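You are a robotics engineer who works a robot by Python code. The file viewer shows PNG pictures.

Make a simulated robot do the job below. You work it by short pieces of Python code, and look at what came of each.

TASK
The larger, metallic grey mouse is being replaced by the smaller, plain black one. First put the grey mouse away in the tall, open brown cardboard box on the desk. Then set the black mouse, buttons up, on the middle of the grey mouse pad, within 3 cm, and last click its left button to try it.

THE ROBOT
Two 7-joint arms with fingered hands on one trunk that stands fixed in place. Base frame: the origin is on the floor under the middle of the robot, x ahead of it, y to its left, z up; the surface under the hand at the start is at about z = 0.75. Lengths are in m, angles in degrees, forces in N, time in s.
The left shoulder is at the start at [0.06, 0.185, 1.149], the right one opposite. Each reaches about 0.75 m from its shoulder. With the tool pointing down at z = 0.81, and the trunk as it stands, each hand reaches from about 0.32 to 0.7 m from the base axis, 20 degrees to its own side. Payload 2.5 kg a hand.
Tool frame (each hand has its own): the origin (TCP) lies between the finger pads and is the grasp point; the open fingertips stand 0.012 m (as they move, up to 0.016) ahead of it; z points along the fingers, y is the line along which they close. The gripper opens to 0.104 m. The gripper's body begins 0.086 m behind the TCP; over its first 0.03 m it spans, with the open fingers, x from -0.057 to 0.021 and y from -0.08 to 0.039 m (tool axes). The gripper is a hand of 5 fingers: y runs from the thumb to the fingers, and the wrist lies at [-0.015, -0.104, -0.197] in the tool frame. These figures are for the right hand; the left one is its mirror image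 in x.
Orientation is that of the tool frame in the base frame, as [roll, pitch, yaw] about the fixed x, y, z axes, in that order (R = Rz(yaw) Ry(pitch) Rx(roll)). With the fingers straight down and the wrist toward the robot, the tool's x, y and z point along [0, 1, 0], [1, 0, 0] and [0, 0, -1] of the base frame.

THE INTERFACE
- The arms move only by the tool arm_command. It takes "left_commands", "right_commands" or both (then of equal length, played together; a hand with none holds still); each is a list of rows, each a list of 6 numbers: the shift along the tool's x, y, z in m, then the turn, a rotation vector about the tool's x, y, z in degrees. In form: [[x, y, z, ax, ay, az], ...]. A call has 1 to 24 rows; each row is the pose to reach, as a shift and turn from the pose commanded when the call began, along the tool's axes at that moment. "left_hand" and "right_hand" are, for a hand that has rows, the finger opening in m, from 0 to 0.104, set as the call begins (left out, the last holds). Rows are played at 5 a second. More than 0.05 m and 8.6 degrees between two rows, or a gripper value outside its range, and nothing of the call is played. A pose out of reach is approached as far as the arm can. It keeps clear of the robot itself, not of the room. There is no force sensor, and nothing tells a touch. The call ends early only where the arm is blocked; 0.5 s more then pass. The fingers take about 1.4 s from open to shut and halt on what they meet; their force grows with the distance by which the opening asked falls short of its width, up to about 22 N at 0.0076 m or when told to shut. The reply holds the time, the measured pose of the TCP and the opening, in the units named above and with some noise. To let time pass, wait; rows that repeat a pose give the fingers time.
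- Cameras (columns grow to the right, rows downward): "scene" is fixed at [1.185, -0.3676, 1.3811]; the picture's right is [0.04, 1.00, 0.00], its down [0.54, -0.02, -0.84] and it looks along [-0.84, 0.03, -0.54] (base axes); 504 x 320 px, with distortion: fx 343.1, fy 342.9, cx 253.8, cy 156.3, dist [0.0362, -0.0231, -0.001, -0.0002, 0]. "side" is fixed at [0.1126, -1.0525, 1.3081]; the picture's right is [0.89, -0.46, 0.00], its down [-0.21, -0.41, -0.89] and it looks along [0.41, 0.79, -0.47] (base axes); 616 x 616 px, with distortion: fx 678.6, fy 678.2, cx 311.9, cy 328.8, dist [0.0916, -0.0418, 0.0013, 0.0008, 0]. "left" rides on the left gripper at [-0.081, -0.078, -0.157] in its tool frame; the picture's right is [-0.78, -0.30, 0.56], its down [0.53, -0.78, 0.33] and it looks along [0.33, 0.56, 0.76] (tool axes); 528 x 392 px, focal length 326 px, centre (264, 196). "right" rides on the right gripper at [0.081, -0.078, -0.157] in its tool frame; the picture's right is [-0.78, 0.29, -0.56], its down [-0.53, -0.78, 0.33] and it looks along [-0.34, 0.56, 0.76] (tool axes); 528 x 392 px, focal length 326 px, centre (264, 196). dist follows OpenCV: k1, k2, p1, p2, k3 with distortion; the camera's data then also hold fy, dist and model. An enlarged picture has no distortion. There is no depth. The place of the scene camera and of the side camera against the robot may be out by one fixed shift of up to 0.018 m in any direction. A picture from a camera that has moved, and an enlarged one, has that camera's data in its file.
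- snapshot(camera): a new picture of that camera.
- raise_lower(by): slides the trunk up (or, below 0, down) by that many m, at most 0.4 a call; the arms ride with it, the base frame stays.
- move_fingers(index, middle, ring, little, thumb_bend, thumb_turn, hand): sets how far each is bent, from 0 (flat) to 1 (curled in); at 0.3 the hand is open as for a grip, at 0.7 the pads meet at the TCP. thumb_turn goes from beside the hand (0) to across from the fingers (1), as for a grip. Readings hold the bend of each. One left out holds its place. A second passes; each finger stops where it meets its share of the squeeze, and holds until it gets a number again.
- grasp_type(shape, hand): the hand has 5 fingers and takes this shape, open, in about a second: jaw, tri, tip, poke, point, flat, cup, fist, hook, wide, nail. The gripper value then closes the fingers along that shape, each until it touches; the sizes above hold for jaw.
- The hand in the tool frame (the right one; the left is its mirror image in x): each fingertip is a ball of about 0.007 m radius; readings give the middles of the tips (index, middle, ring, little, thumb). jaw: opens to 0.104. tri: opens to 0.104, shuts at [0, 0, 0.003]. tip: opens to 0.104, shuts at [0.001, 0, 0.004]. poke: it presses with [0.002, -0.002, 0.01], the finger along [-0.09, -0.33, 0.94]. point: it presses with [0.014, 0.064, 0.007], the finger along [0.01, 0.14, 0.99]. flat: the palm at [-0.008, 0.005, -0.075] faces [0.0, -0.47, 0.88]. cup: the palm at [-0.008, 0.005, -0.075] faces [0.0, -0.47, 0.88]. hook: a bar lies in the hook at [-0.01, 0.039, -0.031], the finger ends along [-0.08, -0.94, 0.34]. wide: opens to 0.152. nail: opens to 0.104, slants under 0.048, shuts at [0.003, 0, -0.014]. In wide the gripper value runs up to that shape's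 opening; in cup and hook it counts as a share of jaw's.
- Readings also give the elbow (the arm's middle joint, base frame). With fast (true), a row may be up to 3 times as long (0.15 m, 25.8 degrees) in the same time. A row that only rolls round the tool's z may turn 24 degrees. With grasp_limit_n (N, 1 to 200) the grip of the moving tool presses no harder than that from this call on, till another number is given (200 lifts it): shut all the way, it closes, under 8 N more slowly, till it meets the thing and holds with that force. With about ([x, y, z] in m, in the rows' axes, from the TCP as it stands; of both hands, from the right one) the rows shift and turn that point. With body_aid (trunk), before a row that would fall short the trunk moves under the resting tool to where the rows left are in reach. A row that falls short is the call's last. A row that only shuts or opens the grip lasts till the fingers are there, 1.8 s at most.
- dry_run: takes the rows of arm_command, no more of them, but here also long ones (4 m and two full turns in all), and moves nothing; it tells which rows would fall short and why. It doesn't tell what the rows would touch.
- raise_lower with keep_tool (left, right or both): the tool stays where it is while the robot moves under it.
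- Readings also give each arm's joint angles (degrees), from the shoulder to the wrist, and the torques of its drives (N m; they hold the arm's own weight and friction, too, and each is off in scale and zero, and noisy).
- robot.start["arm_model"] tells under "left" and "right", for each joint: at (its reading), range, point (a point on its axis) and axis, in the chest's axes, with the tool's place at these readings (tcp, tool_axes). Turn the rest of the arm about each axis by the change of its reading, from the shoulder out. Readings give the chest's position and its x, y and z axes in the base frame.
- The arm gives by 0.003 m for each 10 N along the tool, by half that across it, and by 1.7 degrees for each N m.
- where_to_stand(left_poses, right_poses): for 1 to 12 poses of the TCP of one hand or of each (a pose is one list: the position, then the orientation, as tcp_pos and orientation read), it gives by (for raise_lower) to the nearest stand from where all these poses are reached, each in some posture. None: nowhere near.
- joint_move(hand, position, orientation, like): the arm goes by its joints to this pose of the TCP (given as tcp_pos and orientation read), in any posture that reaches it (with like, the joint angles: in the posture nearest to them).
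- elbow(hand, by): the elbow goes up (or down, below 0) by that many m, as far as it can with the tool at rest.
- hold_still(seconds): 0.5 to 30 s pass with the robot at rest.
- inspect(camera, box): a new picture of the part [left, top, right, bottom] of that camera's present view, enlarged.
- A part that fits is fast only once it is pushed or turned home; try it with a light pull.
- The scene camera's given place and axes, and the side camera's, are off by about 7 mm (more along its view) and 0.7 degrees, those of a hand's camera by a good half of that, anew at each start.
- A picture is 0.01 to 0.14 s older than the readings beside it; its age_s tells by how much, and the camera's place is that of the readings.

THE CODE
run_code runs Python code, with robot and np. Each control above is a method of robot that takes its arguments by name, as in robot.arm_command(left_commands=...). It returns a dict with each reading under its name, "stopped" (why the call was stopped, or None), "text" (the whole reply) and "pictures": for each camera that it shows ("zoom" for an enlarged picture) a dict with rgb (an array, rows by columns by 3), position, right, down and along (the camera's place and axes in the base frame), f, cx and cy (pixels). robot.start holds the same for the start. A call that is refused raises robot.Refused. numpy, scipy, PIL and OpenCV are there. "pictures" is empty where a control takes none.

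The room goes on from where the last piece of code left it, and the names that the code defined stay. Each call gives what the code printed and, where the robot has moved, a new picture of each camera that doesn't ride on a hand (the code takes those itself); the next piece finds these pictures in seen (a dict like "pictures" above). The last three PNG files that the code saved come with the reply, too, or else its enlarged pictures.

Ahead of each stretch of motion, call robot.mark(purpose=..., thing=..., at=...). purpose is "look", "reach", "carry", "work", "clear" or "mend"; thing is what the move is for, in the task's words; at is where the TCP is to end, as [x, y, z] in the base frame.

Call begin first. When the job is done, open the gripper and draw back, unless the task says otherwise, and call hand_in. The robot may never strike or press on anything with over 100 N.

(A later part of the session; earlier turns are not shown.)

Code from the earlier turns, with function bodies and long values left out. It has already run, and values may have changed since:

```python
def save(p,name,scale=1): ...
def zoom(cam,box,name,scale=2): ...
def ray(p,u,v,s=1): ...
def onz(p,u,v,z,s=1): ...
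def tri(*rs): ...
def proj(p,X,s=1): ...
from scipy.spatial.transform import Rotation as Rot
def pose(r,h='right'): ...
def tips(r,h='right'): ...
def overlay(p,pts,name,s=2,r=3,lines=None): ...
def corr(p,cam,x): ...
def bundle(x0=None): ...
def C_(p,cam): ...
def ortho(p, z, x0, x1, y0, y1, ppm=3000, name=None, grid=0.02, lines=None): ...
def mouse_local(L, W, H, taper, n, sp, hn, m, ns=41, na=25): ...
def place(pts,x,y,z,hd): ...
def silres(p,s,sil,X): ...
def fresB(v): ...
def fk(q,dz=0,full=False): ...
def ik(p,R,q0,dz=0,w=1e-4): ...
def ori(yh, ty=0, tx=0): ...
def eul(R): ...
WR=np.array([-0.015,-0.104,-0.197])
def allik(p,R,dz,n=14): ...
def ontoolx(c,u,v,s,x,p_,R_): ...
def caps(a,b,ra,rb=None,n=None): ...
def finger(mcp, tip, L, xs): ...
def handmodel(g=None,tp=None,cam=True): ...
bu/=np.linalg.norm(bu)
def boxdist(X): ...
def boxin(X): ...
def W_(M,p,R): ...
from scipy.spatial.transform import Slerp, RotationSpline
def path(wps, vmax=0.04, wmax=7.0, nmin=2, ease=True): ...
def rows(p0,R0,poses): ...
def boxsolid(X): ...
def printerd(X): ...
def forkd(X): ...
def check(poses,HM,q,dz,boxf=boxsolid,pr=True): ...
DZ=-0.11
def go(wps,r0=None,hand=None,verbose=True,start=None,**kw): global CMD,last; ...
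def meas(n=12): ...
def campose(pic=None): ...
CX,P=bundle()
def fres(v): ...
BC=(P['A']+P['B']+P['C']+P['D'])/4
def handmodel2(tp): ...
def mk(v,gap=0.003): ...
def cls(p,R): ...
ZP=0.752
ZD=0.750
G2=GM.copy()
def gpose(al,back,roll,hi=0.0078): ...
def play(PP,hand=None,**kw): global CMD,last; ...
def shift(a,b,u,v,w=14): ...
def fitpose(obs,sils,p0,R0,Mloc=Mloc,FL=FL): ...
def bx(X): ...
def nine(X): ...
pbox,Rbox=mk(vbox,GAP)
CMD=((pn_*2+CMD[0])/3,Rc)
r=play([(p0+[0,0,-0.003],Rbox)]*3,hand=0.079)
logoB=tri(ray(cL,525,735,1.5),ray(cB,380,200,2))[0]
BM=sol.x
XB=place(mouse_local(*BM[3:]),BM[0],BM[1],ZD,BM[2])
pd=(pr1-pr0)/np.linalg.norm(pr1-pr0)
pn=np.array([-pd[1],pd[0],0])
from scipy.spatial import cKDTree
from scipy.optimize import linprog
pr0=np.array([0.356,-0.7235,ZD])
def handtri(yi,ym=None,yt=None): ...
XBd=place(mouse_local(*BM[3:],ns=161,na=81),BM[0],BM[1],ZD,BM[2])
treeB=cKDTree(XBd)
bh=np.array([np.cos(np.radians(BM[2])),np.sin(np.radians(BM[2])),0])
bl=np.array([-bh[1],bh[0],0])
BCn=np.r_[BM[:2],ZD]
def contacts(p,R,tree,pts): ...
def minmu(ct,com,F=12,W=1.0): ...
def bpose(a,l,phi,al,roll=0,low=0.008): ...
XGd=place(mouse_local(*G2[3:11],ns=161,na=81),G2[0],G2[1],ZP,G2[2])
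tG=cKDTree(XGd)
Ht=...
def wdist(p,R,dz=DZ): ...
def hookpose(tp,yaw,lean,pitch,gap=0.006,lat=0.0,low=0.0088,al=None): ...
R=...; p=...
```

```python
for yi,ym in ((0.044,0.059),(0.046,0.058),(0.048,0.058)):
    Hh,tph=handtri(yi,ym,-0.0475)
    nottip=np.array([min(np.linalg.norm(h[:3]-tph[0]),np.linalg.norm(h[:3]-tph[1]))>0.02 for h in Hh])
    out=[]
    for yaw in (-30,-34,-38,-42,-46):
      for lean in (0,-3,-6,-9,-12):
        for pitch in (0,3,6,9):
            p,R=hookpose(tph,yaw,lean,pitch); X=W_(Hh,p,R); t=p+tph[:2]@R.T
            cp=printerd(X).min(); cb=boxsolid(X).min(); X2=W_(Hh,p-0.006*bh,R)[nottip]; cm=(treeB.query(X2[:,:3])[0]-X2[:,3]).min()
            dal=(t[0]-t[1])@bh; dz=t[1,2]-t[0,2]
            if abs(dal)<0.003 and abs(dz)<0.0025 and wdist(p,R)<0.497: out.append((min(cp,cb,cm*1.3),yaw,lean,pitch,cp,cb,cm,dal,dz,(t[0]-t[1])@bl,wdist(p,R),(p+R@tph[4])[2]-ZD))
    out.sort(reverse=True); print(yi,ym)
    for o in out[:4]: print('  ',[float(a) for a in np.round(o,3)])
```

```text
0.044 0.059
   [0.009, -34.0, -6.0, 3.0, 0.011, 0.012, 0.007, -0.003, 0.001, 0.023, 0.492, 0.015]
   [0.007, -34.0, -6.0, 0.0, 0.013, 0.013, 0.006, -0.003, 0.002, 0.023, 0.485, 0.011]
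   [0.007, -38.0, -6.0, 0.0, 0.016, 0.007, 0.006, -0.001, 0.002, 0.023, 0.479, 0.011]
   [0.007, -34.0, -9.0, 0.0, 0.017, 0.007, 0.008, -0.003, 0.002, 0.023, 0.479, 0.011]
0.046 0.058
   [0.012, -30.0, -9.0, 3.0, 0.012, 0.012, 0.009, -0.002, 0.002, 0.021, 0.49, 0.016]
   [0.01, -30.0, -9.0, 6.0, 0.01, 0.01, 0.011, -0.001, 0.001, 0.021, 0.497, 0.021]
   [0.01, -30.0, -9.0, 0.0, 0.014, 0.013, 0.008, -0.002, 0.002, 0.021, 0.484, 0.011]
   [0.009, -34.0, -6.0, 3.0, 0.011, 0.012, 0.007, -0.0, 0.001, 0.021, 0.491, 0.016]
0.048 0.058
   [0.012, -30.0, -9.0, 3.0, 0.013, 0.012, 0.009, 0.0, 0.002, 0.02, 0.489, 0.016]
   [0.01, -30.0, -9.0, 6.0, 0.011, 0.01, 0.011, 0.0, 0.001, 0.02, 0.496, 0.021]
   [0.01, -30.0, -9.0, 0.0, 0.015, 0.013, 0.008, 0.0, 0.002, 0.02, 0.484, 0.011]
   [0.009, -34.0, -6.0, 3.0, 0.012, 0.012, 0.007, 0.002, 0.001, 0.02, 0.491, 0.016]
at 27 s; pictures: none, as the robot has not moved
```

```python
Hh,tph=handtri(0.047,0.058,-0.0475)
phook,Rhook=hookpose(tph,-31,-8,3.5); print(phook,eul(Rhook))
Hn,_=handtri(0.048,0.045,-0.0475)
pc,Rc=campose(); CMD=((pc+pose(r)[0]+CMD[0])/3,Rc)
p0=CMD[0]
pover=phook+0.003*bl; pover[2]=0.93
Rmid=Slerp([0,1],Rot.from_matrix([Rbox,Rhook]))(0.5).as_matrix()
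PPa=[(p0+[0,0,dz]+0.001*bu*min(1,dz/0.02),Rbox) for dz in (0.012,0.035,0.062,0.088)]
PPb=path([PPa[-1],(np.array([0.432,-0.575,0.945]),Rmid),(pover,Rhook)],ease=False,wmax=7.8)
PP=PPa+PPb
q=np.array(r['right_joint angles'])
for i,(p,R) in enumerate(PP):
    q,e=ik(p,R,q,DZ,w=1e-3); X=W_(Hn,p,R); J=fk(q,DZ,True)[2]
    print(i,p.round(3),'walls %.3f prn %.3f arm-box %.3f'%(boxdist(X).min(),printerd(X).min(),boxsolid(caps(J[3],J[5],0.045,0.04)).min()),q.round(0),'%.4f wd %.3f'%(e,wdist(p,R)))
for z in np.arange(0.93,0.76,-0.02):
    X=W_(Hh,np.r_[pover[:2],z],Rhook); print('%.2f box %.3f prn %.3f'%(z,boxsolid(X).min(),printerd(X).min()))
print(robot.dry_run(right_commands=rows(*CMD,PP+[(phook,Rhook),(phook-0.085*bh-0.007*bl,Rhook)]))['text'])
```

```text
[ 0.3879 -0.6466  0.7665] [-176.5       8.       70.9935]
0 [ 0.464 -0.541  0.843] walls 0.004 prn 0.091 arm-box 0.077 [  65.   43.  -29.   49.    3. -108.   78.] 0.0000 wd 0.494
1 [ 0.464 -0.54   0.866] walls 0.005 prn 0.089 arm-box 0.094 [  69.   44.  -30.   49.    2. -110.   76.] 0.0000 wd 0.495
2 [ 0.464 -0.54   0.893] walls 0.009 prn 0.088 arm-box 0.114 [  73.   43.  -31.   48.    1. -112.   73.] 0.0000 wd 0.496
3 [ 0.464 -0.54   0.919] walls 0.022 prn 0.088 arm-box 0.130 [  76.   41.  -25.   46.   -7. -113.   68.] 0.0000 wd 0.499
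4 [ 0.459 -0.544  0.927] walls 0.025 prn 0.082 arm-box 0.132 [  72.   43.  -20.   54.   -8. -113.   59.] 0.0000 wd 0.486
5 [ 0.454 -0.549  0.934] walls 0.027 prn 0.076 arm-box 0.137 [  69.   46.  -18.   60.   -4. -112.   52.] 0.0000 wd 0.475
6 [ 0.448 -0.556  0.939] walls 0.030 prn 0.070 arm-box 0.145 [  67.   49.  -16.   65.    1. -111.   45.] 0.0000 wd 0.465
7 [ 0.442 -0.563  0.943] walls 0.032 prn 0.063 arm-box 0.153 [  64.   53.  -14.   68.    6. -109.   39.] 0.0000 wd 0.458
8 [ 0.435 -0.571  0.945] walls 0.032 prn 0.057 arm-box 0.161 [  62.   56.  -11.   71.   12. -106.   32.] 0.0000 wd 0.453
9 [ 0.429 -0.579  0.945] walls 0.032 prn 0.052 arm-box 0.168 [  59.   59.   -8.   72.   17. -103.   25.] 0.0000 wd 0.450
10 [ 0.421 -0.59   0.944] walls 0.031 prn 0.046 arm-box 0.176 [  56.   61.   -5.   71.   23. -100.   17.] 0.0000 wd 0.452
11 [ 0.413 -0.601  0.943] walls 0.030 prn 0.039 arm-box 0.182 [ 54.  64.  -2.  69.  29. -97.   8.] 0.0000 wd 0.457
12 [ 0.405 -0.614  0.94 ] walls 0.031 prn 0.032 arm-box 0.187 [ 53.  66.   1.  65.  34. -94.  -2.] 0.0000 wd 0.465
13 [ 0.396 -0.628  0.936] walls 0.034 prn 0.025 arm-box 0.191 [ 55.  67.   2.  59.  39. -92. -13.] 0.0000 wd 0.478
14 [ 0.387 -0.644  0.93 ] walls 0.040 prn 0.016 arm-box 0.193 [ 60.  68.   1.  51.  42. -90. -26.] 0.0000 wd 0.493
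0.93 box 0.040 prn 0.014
0.91 box 0.034 prn 0.010
0.89 box 0.028 prn 0.009
0.87 box 0.023 prn 0.007
0.85 box 0.020 prn 0.007
0.83 box 0.016 prn 0.007
0.81 box 0.011 prn 0.013
0.79 box 0.010 prn 0.014
0.77 box 0.010 prn 0.014
every row is in reach
right fingertips at the last pose, as now bent (base frame): [[0.353, -0.679, 0.758], [0.344, -0.695, 0.761], [0.297, -0.684, 0.831], [0.293, -0.695, 0.839], [0.261, -0.655, 0.766]]
at 27 s; pictures: scene, side
```

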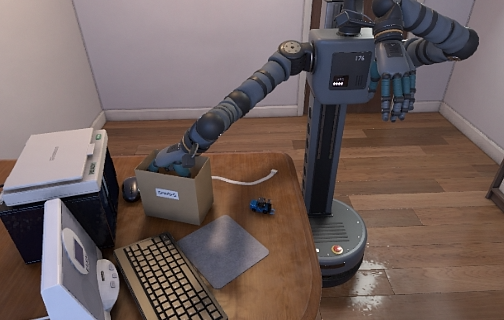

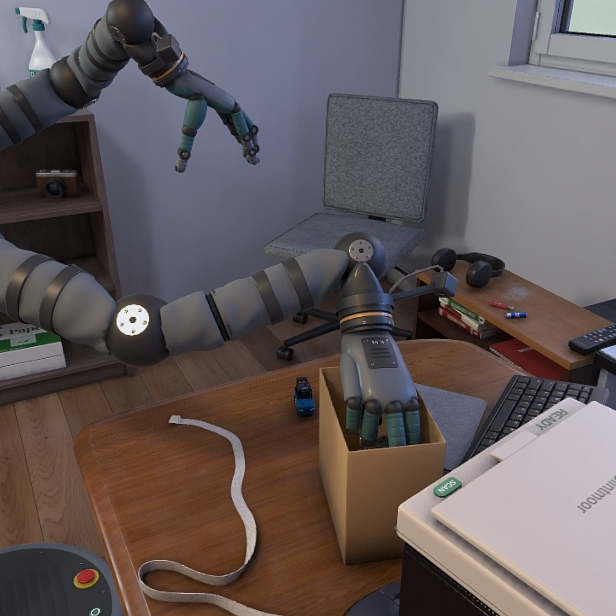

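```python
r=play(PP[:7])
r13=robot.snapshot(camera='right')['pictures']['right']; save(r13,'r13.png',2)
assert r['stopped'] is None
robot.mark(purpose='reach',thing='black mouse',at=[float(a) for a in phook])
r=play(PP[7:-1]+[((PP[-2][0]*0.3+PP[-1][0]*0.7),Slerp([0,1],Rot.from_matrix([PP[-2][1],PP[-1][1]]))(0.7).as_matrix()),PP[-1]])
r=robot.move_fingers(middle=0.31,index=0.39,hand='right'); print(r['right_fingertips'],r['right_bend'],r['right_tcp_pos'])
r14=robot.snapshot(camera='right')['pictures']['right']; save(r14,'r14.png',2)
s14=zoom('side',[280,330,520,616],'s14.png',1.5)
```

```text
rows 7 stopped None t 28.9 tcp [ 0.4458 -0.5558  0.9379] err [-0.0023 -0.     -0.0011] errcam [-0.0013  0.0002 -0.0005] rot err [-0.2436  0.075   0.095 ] grip 0.0802 
 q [69.2, 55.9, -28.4, 67.8, 13.7, -111.2, 52.6] elbow [0.2137, -0.4062, 0.9999] tips [[0.0089, 0.0471, 0.0049], [-0.0089, 0.0475, 0.004], [-0.0246, -0.0066, -0.0568], [-0.0363, -0.008, -0.0621], [0.0002, -0.0483, 0.003]] torques [6.55, 2.46, 2.39, 2.01, -0.78, 0.42, 0.01]
rows 9 stopped None t 31.7 tcp [ 0.3858 -0.6411  0.9294] err [-0.0015  0.0025 -0.0006] errcam [0.0007 0.0015 0.0001] rot err [-0.1754 -0.3664 -0.0038] grip 0.0802 
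 q [55.6, 76.6, -11.8, 55.1, 57.7, -84.9, -19.2] elbow [0.1272, -0.4463, 1.0153] tips [[0.0089, 0.0471, 0.0049], [-0.0089, 0.0475, 0.004], [-0.0246, -0.0066, -0.0568], [-0.0363, -0.008, -0.0621], [0.0002, -0.0483, 0.003]] torques [3.66, 6.33, 3.27, 2.56, 0.14, 0.54, 0.13]
[[0.0063, 0.0484, 0.0036], [-0.0115, 0.057, 0.0041], [-0.0246, -0.0066, -0.0568], [-0.0363, -0.008, -0.0621], [0.0002, -0.0483, 0.003]] [0.39, 0.31, 0.95, 0.96, 0.39, 0.99] [0.3855, -0.6408, 0.929]
s14.png (616, 616, 3) 1484.0 117.2 -2.5
at 33 s; pictures: scene, side, r13.png, r14.png, s14.png
```

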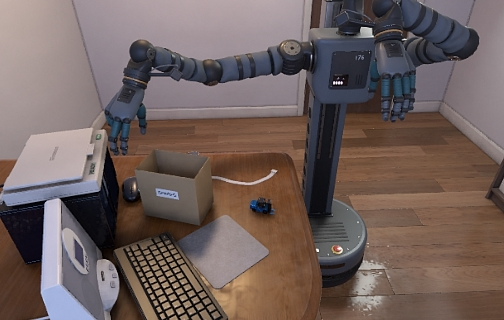

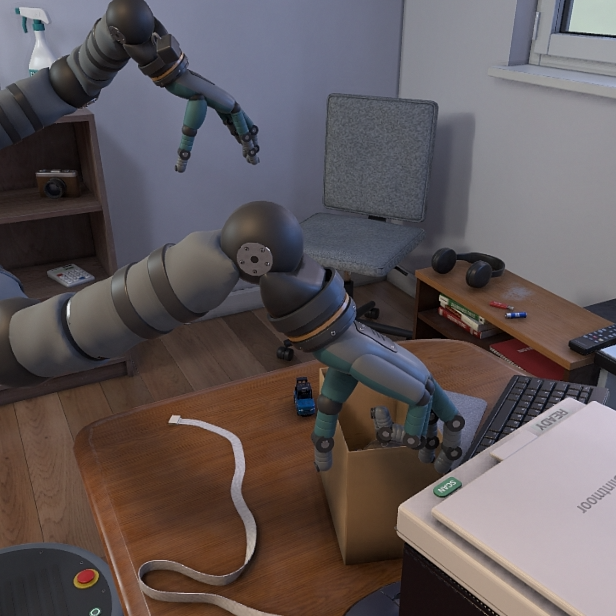

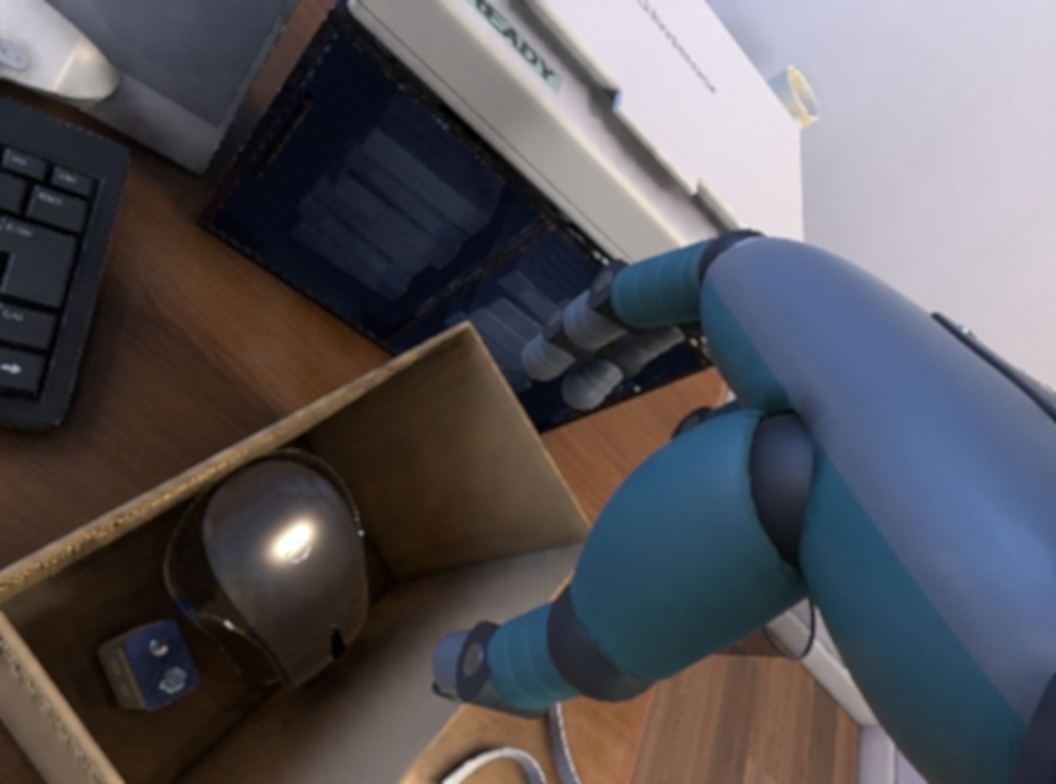

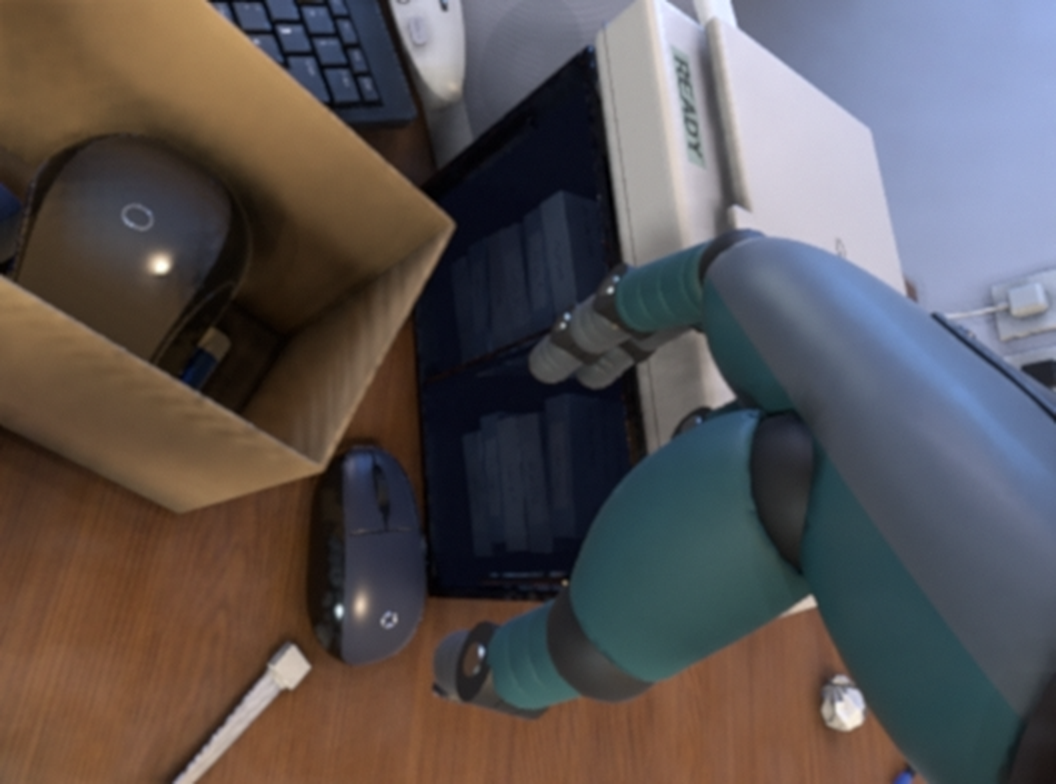

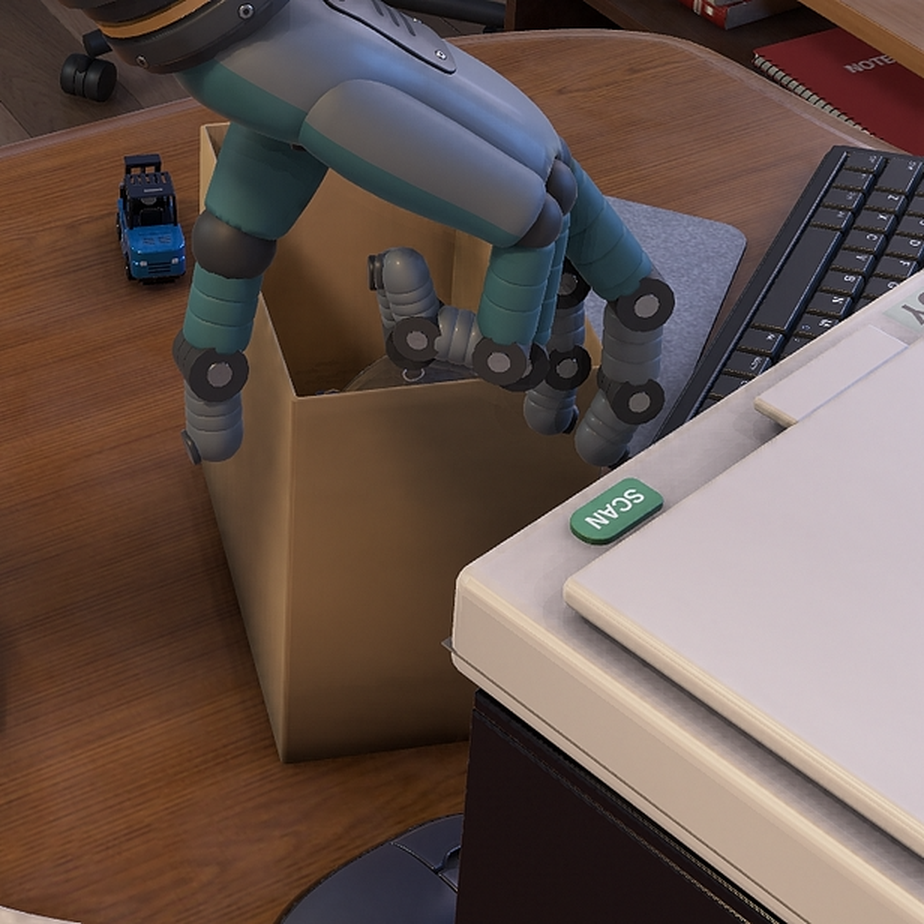

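```python
zT=zoom('right',[110,205,260,350],'zT.png',2); cT=C_(zT,'right'); c14=C_(r14,'right')
overlay(cT,XB[::3],'a.png',2,1,lines=[[pr0+0.12*pd,pr0,pr0-0.05*pn],[P['A'],P['D']]])
pc,Rc=campose(r14); pn_=(pc*2+pose(r)[0])/3
Hh,tph=handtri(0.0484,0.057,-0.0483)
overlay(C_(s14,'side'),W_(Hh,pn_,Rc)[:,:3],'b.png',1.5,1)
print(proj(c14,[P['A'],P['D'],P['Abot'],pr0],2))
```

```text
zT.png (392, 528, 3) 882.8 477.6 -24.3
[[312.8335 483.5649]
 [448.3156 234.3414]
 [180.1647 521.3322]
 [425.5552 610.4408]]
at 33 s; pictures: zT.png, a.png, b.png
```

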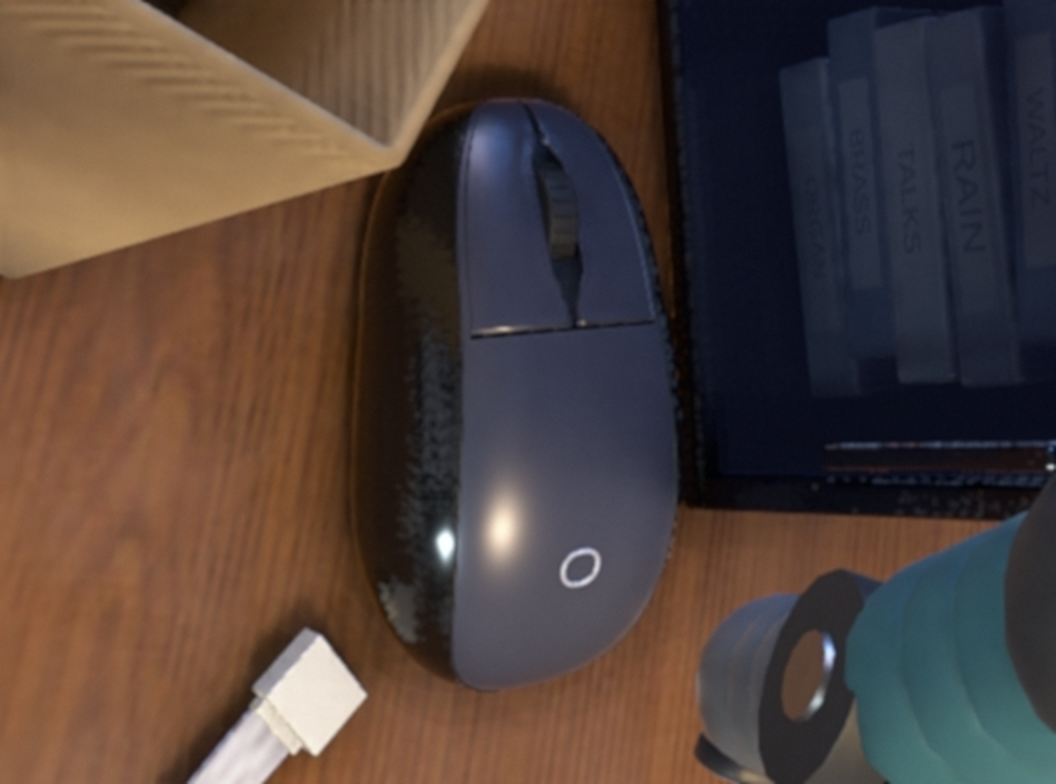

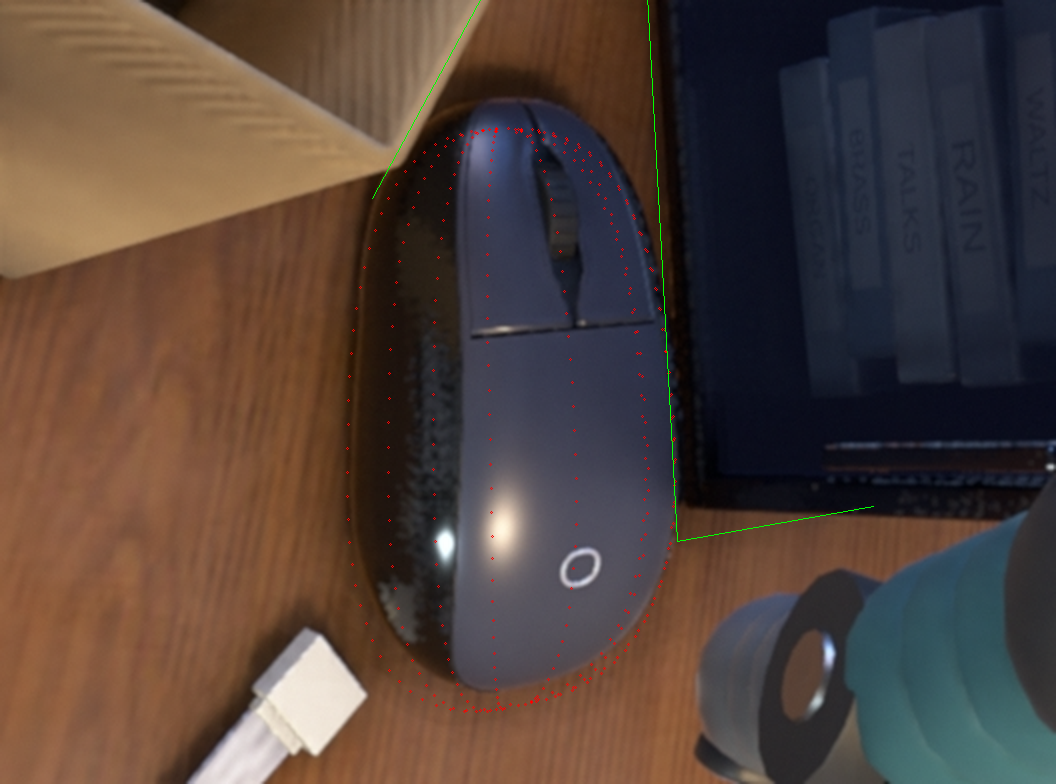

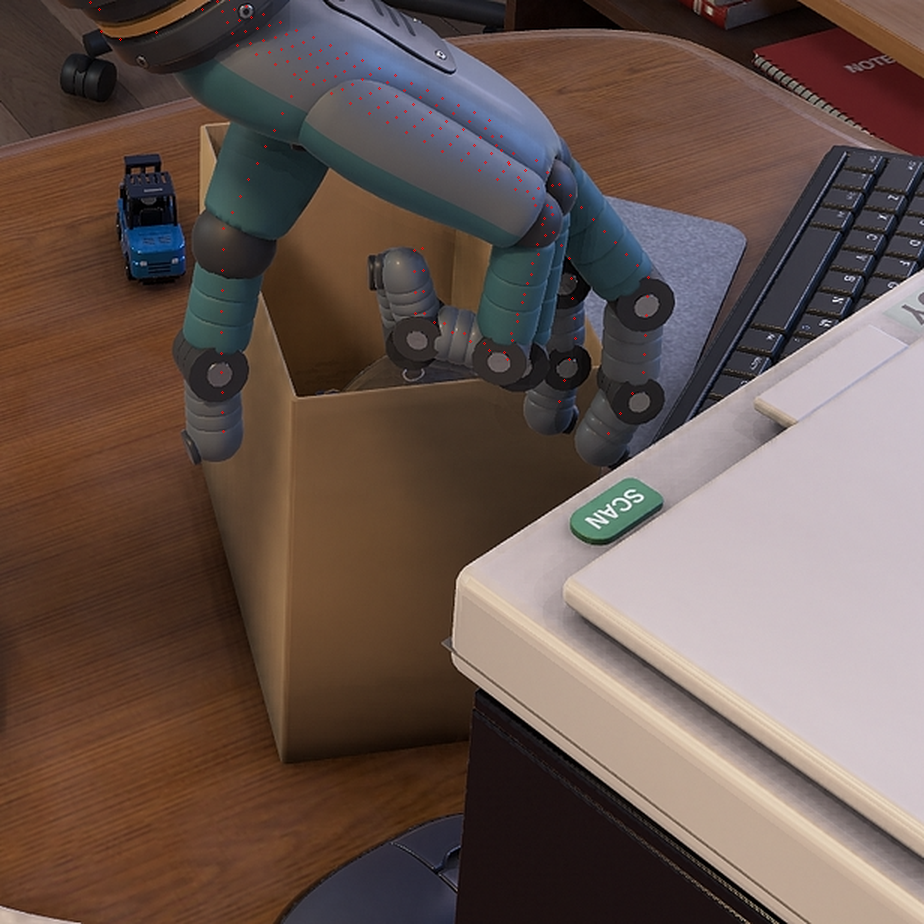

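```python
T=pn_+np.array(r['right_fingertips'])@Rc.T
c14s=robot.inspect(camera='scene',box=[90,100,170,165])['pictures']['zoom']; overlay(C_(c14s,'scene'),T,'a.png',2)
s14b=robot.inspect(camera='side',box=[305,400,475,490])['pictures']['zoom']; overlay(C_(s14b,'side'),T,'b.png',1.5)
z14=robot.inspect(camera='right',box=[200,150,340,380])['pictures']['zoom']; overlay(C_(z14,'right'),T,'c.png',2)
print(proj(C_(c14s,'scene'),T,2),proj(C_(s14b,'side'),T,1.5),proj(C_(z14,'right'),T,2))
print(pc,pose(r)[0],CMD[0],fk(np.array(r['right_joint angles']),DZ)[0],r14['position'],zT['position'])
```

```text
[[447.6415 516.4498]
 [366.4474 518.4978]
 [436.9004 184.0835]
 [397.5254 153.1026]
 [628.9996 316.0985]] [[681.6742 513.1002]
 [765.3198 568.644 ]
 [428.4762 283.0604]
 [440.4351 286.6458]
 [117.1218 556.819 ]] [[542.7418 104.3571]
 [621.1198 121.5277]
 [871.1277 381.361 ]
 [962.0251 425.388 ]
 [390.5167 630.0824]]
[ 0.3878 -0.642   0.9297] [ 0.3855 -0.6408  0.929 ] [ 0.3873 -0.6436  0.93  ] [ 0.3832 -0.6392  0.9307] [ 0.3556 -0.5226  1.0776] [ 0.3556 -0.5226  1.0776]
at 33 s; pictures: a.png, b.png, c.png
```

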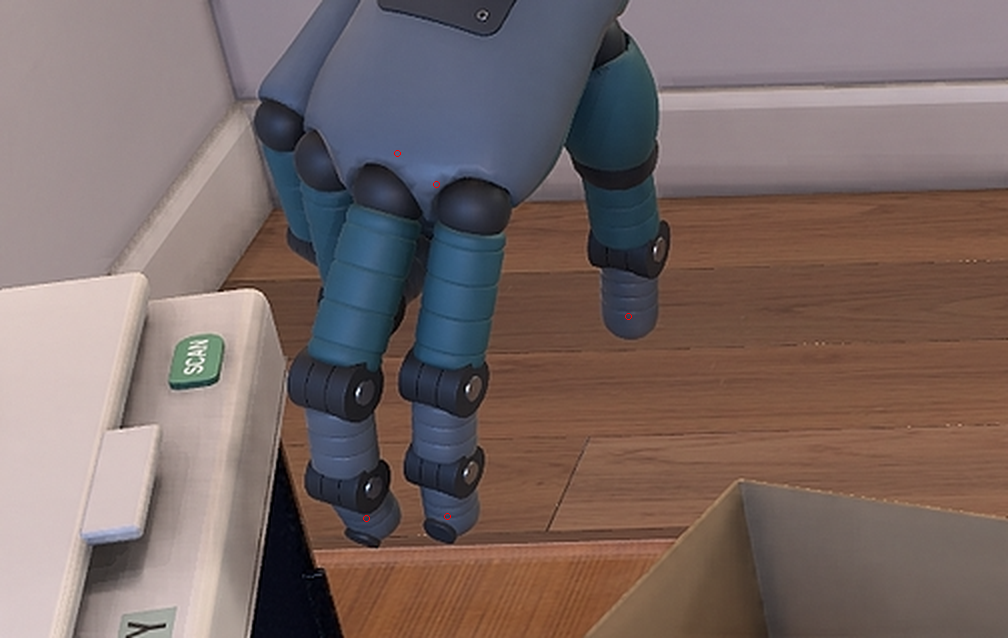

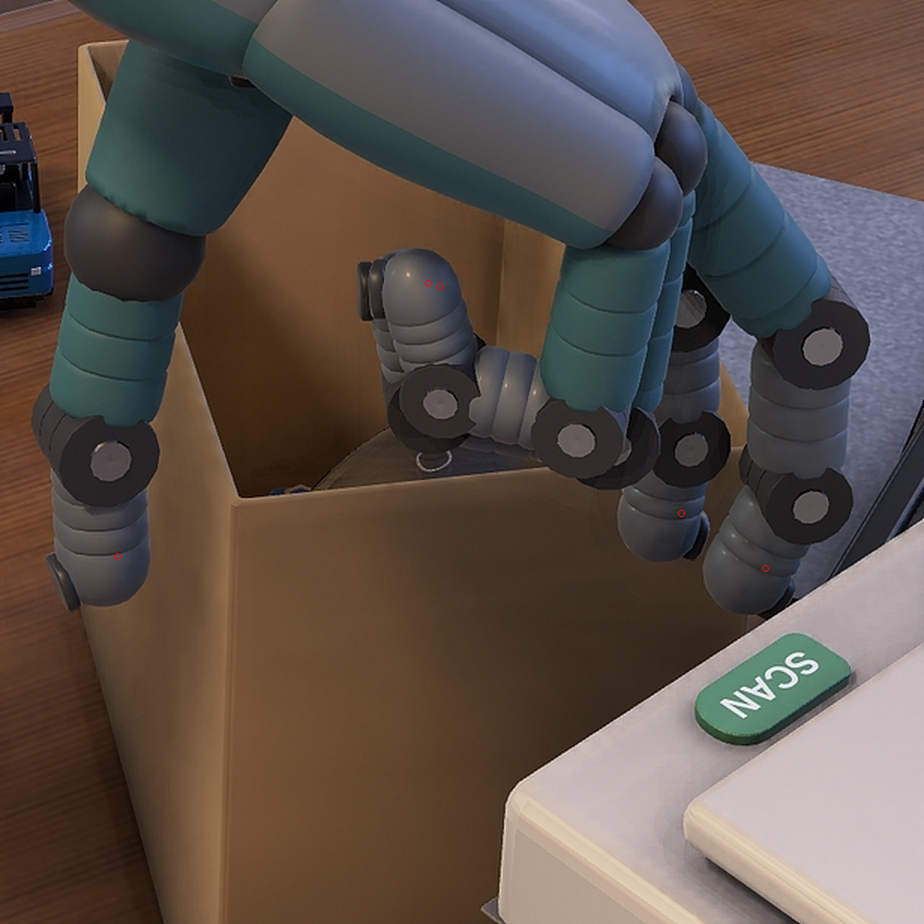

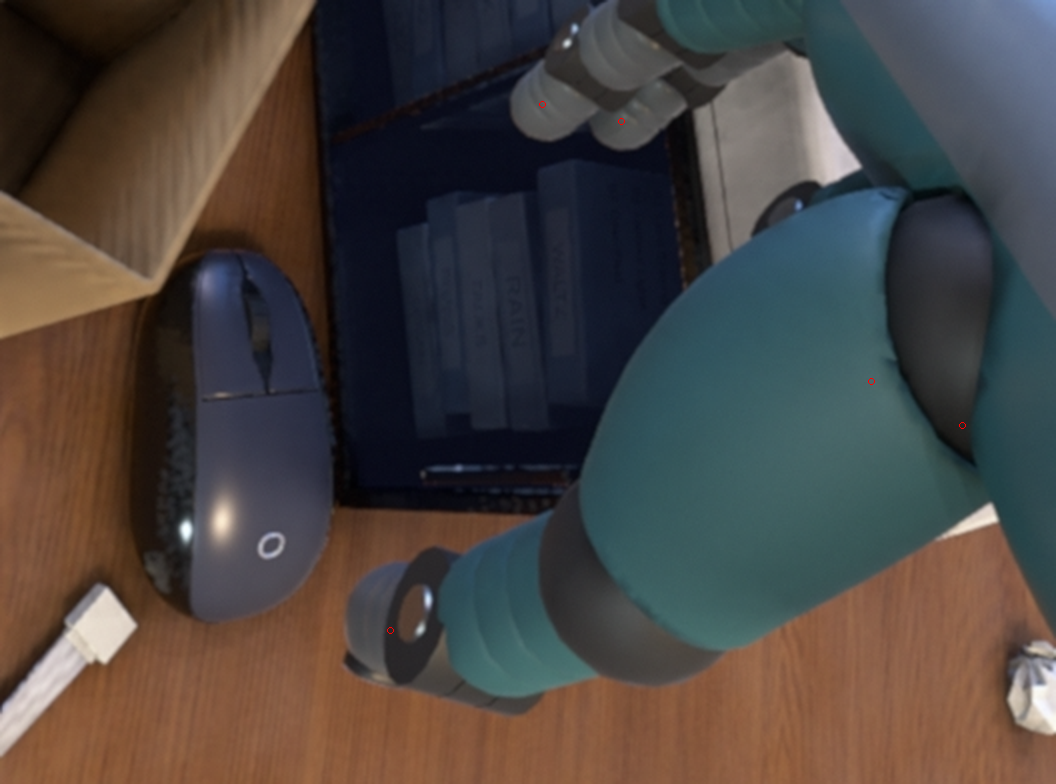

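```python
obs=[(cT,2,(472,334),P['b_seamL']),(cT,2,(576,327),P['b_seamM']),(cT,2,(580,568),logoB),(c14,2,(322,468),P['A']),(c14,2,(454,225),P['D']),(c14,2,(180,513),P['Abot']),(cT,2,(366,694),np.array([0.3228,-0.662,0.756])),(cT,2,(684,506),pr0)]
offs=[]
for c,s,uv,X in obs:
    Y=onz(c,*uv,X[2],s); offs.append(Y-X); print((Y-X)@bh,(Y-X)@bl)
OFF=np.mean(offs,0); print(OFF)
# shift the local map
BC0,pr00,BCn0=BC.copy(),pr0.copy(),BCn.copy()
BC=BC+OFF; pr0=pr0+OFF; BCn=BCn+OFF; XBd=XBd+OFF; treeB=cKDTree(XBd); XB=XB+OFF
overlay(cT,XB[::2],'a.png',2,1,lines=[[pr0+0.12*pd,pr0,pr0-0.05*pn],[P['A']+OFF,P['D']+OFF]])
tpn=np.array(r['right_fingertips']); tph[:2]=tpn[:2]
for yaw,lean,pitch in ((-31,-8,3.5),(-29,-8,3.5),(-30,-7,4)):
    p,R=hookpose(tph,yaw,lean,pitch,gap=0.007); X=W_(Hh,p,R); t=p+tph[:2]@R.T
    print(p,'prn %.3f box %.3f'%(printerd(X).min(),boxsolid(X).min()),'tips along',(t-BCn)@bh,'lat',(t-BCn)@bl,'h',t[:,2]-ZD,'tip-mouse',treeB.query(t)[0]-0.007,'wd %.3f'%wdist(p,R))
```

```text
0.0038783874581290066 -0.0007779693999217229
0.0029849094195425973 -0.0016858379925326196
0.0031407284493394617 -0.0011729325213207427
0.00421148324447043 -0.0026269669122028073
0.004155826331537927 -0.0026091427508968604
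0.0036206903673334434 0.00015151021384832432
0.0036490265714850707 -0.0003192908789423431
0.006589652484830654 -0.0019118415808348122
[ 0.0042 -0.0005  0.    ]
[ 0.3938 -0.6444  0.7662] prn 0.014 box 0.009 tips along [0.0639 0.0621] lat [ 0.0098 -0.0098] h [0.0088 0.0103] tip-mouse [0.0059 0.0041] wd 0.493
[ 0.3931 -0.6461  0.7662] prn 0.012 box 0.012 tips along [0.0636 0.0624] lat [ 0.0098 -0.0098] h [0.0088 0.0103] tip-mouse [0.0055 0.0044] wd 0.496
[ 0.3935 -0.6453  0.7665] prn 0.011 box 0.012 tips along [0.0638 0.0622] lat [ 0.0098 -0.0098] h [0.0088 0.0099] tip-mouse [0.0057 0.0042] wd 0.498
at 33 s; pictures: a.png
```

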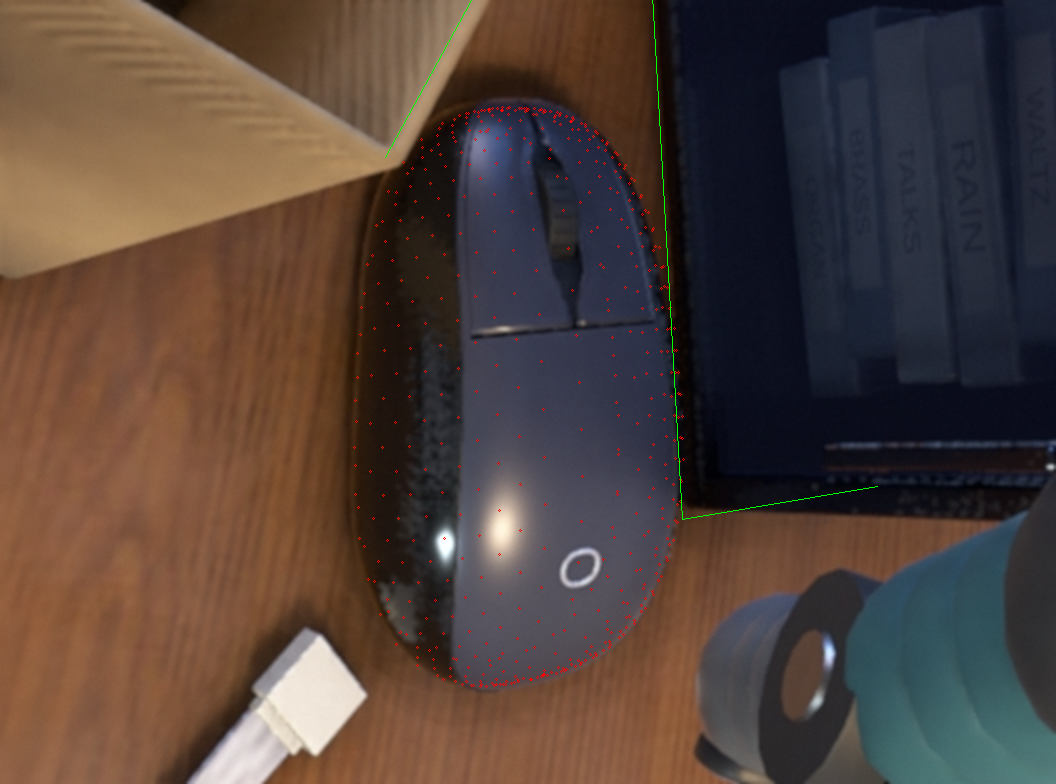

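```python
phook,Rhook=hookpose(tph,-29,-8,3.5,gap=0.011,lat=0.0005,low=0.009)
CMD=(pc,Rc)
pm1=phook+0.003*bl-0.001*bh; pm1[2]=0.86
pm2=phook+0.001*bl; pm2[2]=0.80
PP=path([CMD,(pm1,Rhook),(pm2,Rhook),(phook,Rhook)],vmax=0.03)
for p,R in PP:
    X=W_(Hh,p,R); print(p,'prn %.3f box %.3f mouse %.3f'%(printerd(X).min(),boxsolid(X).min(),(treeB.query(X[:,:3])[0]-X[:,3]).min()))
dr=robot.dry_run(right_commands=rows(*CMD,PP))['text']; print(dr)
assert 'every row is in reach' in dr and min(min(printerd(W_(Hh,p,R)).min(),boxsolid(W_(Hh,p,R)).min()) for p,R in PP)>0.005
robot.mark(purpose='reach',thing='black mouse',at=[float(a) for a in phook])
r=play(PP)
r15=robot.snapshot(camera='right')['pictures']['right']; save(r15,'r15.png',2)
c15=zoom('scene',[100,160,184,215],'c15.png')
```

```text
[ 0.3899 -0.642   0.9152] prn 0.013 box 0.033 mouse 0.123
[ 0.3935 -0.642   0.8861] prn 0.010 box 0.023 mouse 0.096
[ 0.3954 -0.642   0.857 ] prn 0.009 box 0.016 mouse 0.069
[ 0.3963 -0.6428  0.8278] prn 0.008 box 0.012 mouse 0.044
[ 0.3967 -0.6438  0.7985] prn 0.014 box 0.009 mouse 0.020
[ 0.3969 -0.6444  0.7766] prn 0.013 box 0.009 mouse 0.010
[ 0.3969 -0.6447  0.7664] prn 0.013 box 0.009 mouse 0.009
every row is in reach
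right fingertips at the last pose, as now bent (base frame): [[0.441, -0.655, 0.758], [0.445, -0.674, 0.76], [0.386, -0.661, 0.826], [0.382, -0.671, 0.833], [0.348, -0.631, 0.766]]
rows 7 stopped None t 34.3 tcp [ 0.3941 -0.6464  0.7672] err [-0.0028 -0.0017  0.0008] errcam [-0.0025 -0.0011  0.    ] rot err [ 0.0737  0.1694 -0.3032] grip 0.0804 
 q [21.5, 73.0, -6.6, 51.4, 71.6, -57.8, -21.0] elbow [0.1084, -0.4462, 0.9726] tips [[0.0063, 0.0484, 0.0036], [-0.0115, 0.057, 0.0041], [-0.0246, -0.0066, -0.0568], [-0.0363, -0.008, -0.0621], [0.0002, -0.0483, 0.003]] torques [4.1, 9.66, 3.57, 1.67, 0.02, 0.57, 0.04]
c15.png (319, 504, 3) 1993.6 898.2 -21.6
at 34 s; pictures: scene, side, r15.png, c15.png
```

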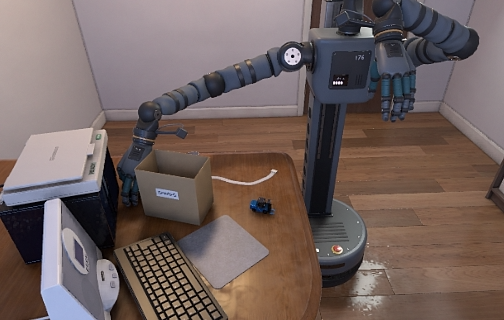

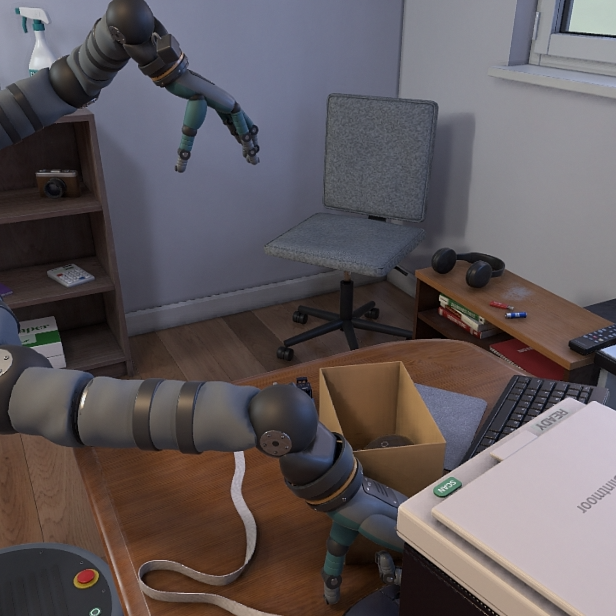

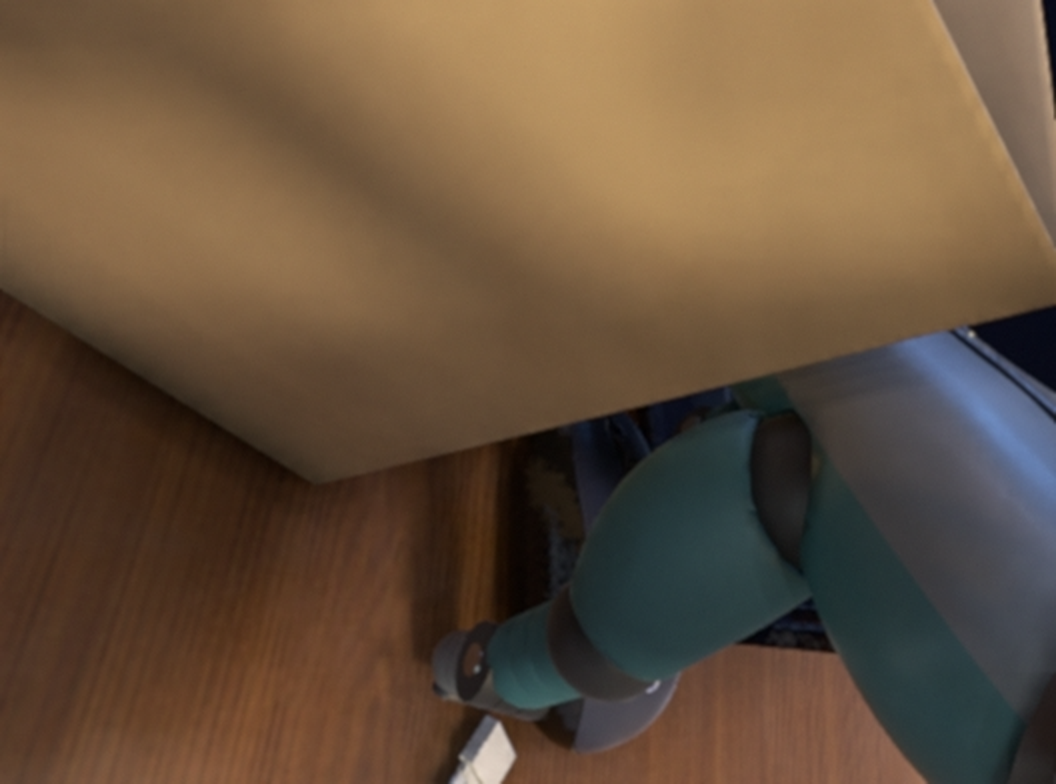

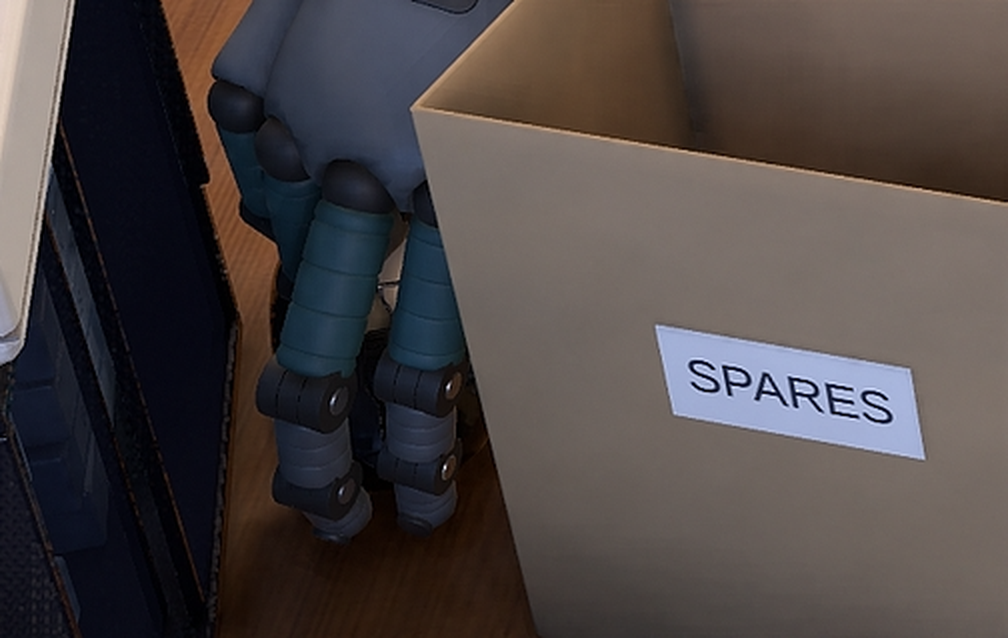

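```python
pc,Rc=campose(r15); pn_=(pc+pose(r)[0])/2; CMD=(pn_,Rc)
tm=tph[:2].mean(0); m0=pn_+Rc@tm; print('tips mid',(m0-BCn)@bh,(m0-BCn)@bl,m0[2]-ZD)
PP=[]
for s_,lat,yaw,pit in ((0.003,0.002,0,1),(0.008,0.003,0,2.5),(0.016,0.0025,1,3),(0.027,0.0015,2.5,3),(0.040,0.0005,4,3),(0.053,-0.0005,5,3),(0.066,-0.0015,6,3),(0.077,-0.002,7,3),(0.084,-0.0025,7.5,3),(0.087,-0.0025,7.5,3)):
    R=Rot.from_euler('z',yaw,degrees=True).as_matrix()@Rhook@Rot.from_euler('x',pit,degrees=True).as_matrix()
    m=m0-s_*bh+lat*bl; m[2]=ZD+0.0095; p=m-R@tm; PP.append((p,R)); X=W_(Hh,p,R)
    print(p,'prn %.3f box %.3f wd %.3f'%(printerd(X).min(),boxsolid(X).min(),wdist(p,R)),(p+tph[[0,1,4]]@R.T)[:,2]-ZD)
dr=robot.dry_run(right_commands=rows(*CMD,PP))['text']; print(dr)
assert 'every row is in reach' in dr
robot.mark(purpose='work',thing='black mouse',at=[float(a) for a in PP[-1][0]])
r=play(PP)
r16=robot.snapshot(camera='right')['pictures']['right']; save(r16,'r16.png',2)
c16=zoom('scene',[95,135,179,200],'c16.png')
s16=zoom('side',[220,580,420,616],'s16.png',1.5)
```

```text
tips mid 0.06394521106859598 -0.0005227253437011129 0.00998294869385885
[ 0.391 -0.645  0.767] prn 0.013 box 0.011 wd 0.496 [0.0088 0.0102 0.0181]
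[ 0.3861 -0.6449  0.7684] prn 0.013 box 0.013 wd 0.497 [0.009  0.01   0.0207]
[ 0.3782 -0.6479  0.7688] prn 0.012 box 0.019 wd 0.497 [0.009  0.01   0.0216]
[ 0.3672 -0.6524  0.7688] prn 0.010 box 0.027 wd 0.497 [0.009  0.01   0.0216]
[ 0.3542 -0.6574  0.7688] prn 0.009 box 0.036 wd 0.497 [0.009  0.01   0.0216]
[ 0.3415 -0.6619  0.7688] prn 0.007 box 0.045 wd 0.497 [0.009  0.01   0.0216]
[ 0.3287 -0.6665  0.7688] prn 0.006 box 0.053 wd 0.497 [0.009  0.01   0.0216]
[ 0.3178 -0.6702  0.7688] prn 0.010 box 0.060 wd 0.497 [0.009  0.01   0.0216]
[ 0.311  -0.6725  0.7688] prn 0.014 box 0.066 wd 0.497 [0.009  0.01   0.0216]
[ 0.308  -0.6732  0.7688] prn 0.016 box 0.068 wd 0.497 [0.009  0.01   0.0216]
every row is in reach
right fingertips at the last pose, as now bent (base frame): [[0.356, -0.676, 0.758], [0.362, -0.694, 0.76], [0.305, -0.689, 0.828], [0.303, -0.7, 0.836], [0.261, -0.665, 0.771]]
rows 10 stopped None t 37.5 tcp [ 0.3083 -0.6725  0.7676] err [ 0.0003  0.0007 -0.0012] errcam [ 0.0008  0.0007 -0.0004] rot err [-0.1299 -0.1197  0.195 ] grip 0.0797 
 q [-19.9, 77.2, 30.0, 51.0, 87.5, -60.4, -40.8] elbow [0.0585, -0.4489, 0.9837] tips [[0.0064, 0.0471, 0.0053], [-0.0115, 0.057, 0.0041], [-0.0246, -0.0066, -0.0568], [-0.0363, -0.008, -0.0621], [0.0002, -0.0483, 0.003]] torques [2.02, 9.49, 3.58, 1.04, 0.1, 0.38, -0.01]
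c16.png (319, 504, 3) 1687.5 823.3 104.4
s16.png (616, 616, 3) 2119.3 283.4 -396.7
at 38 s; pictures: scene, side, r16.png, c16.png, s16.png
```

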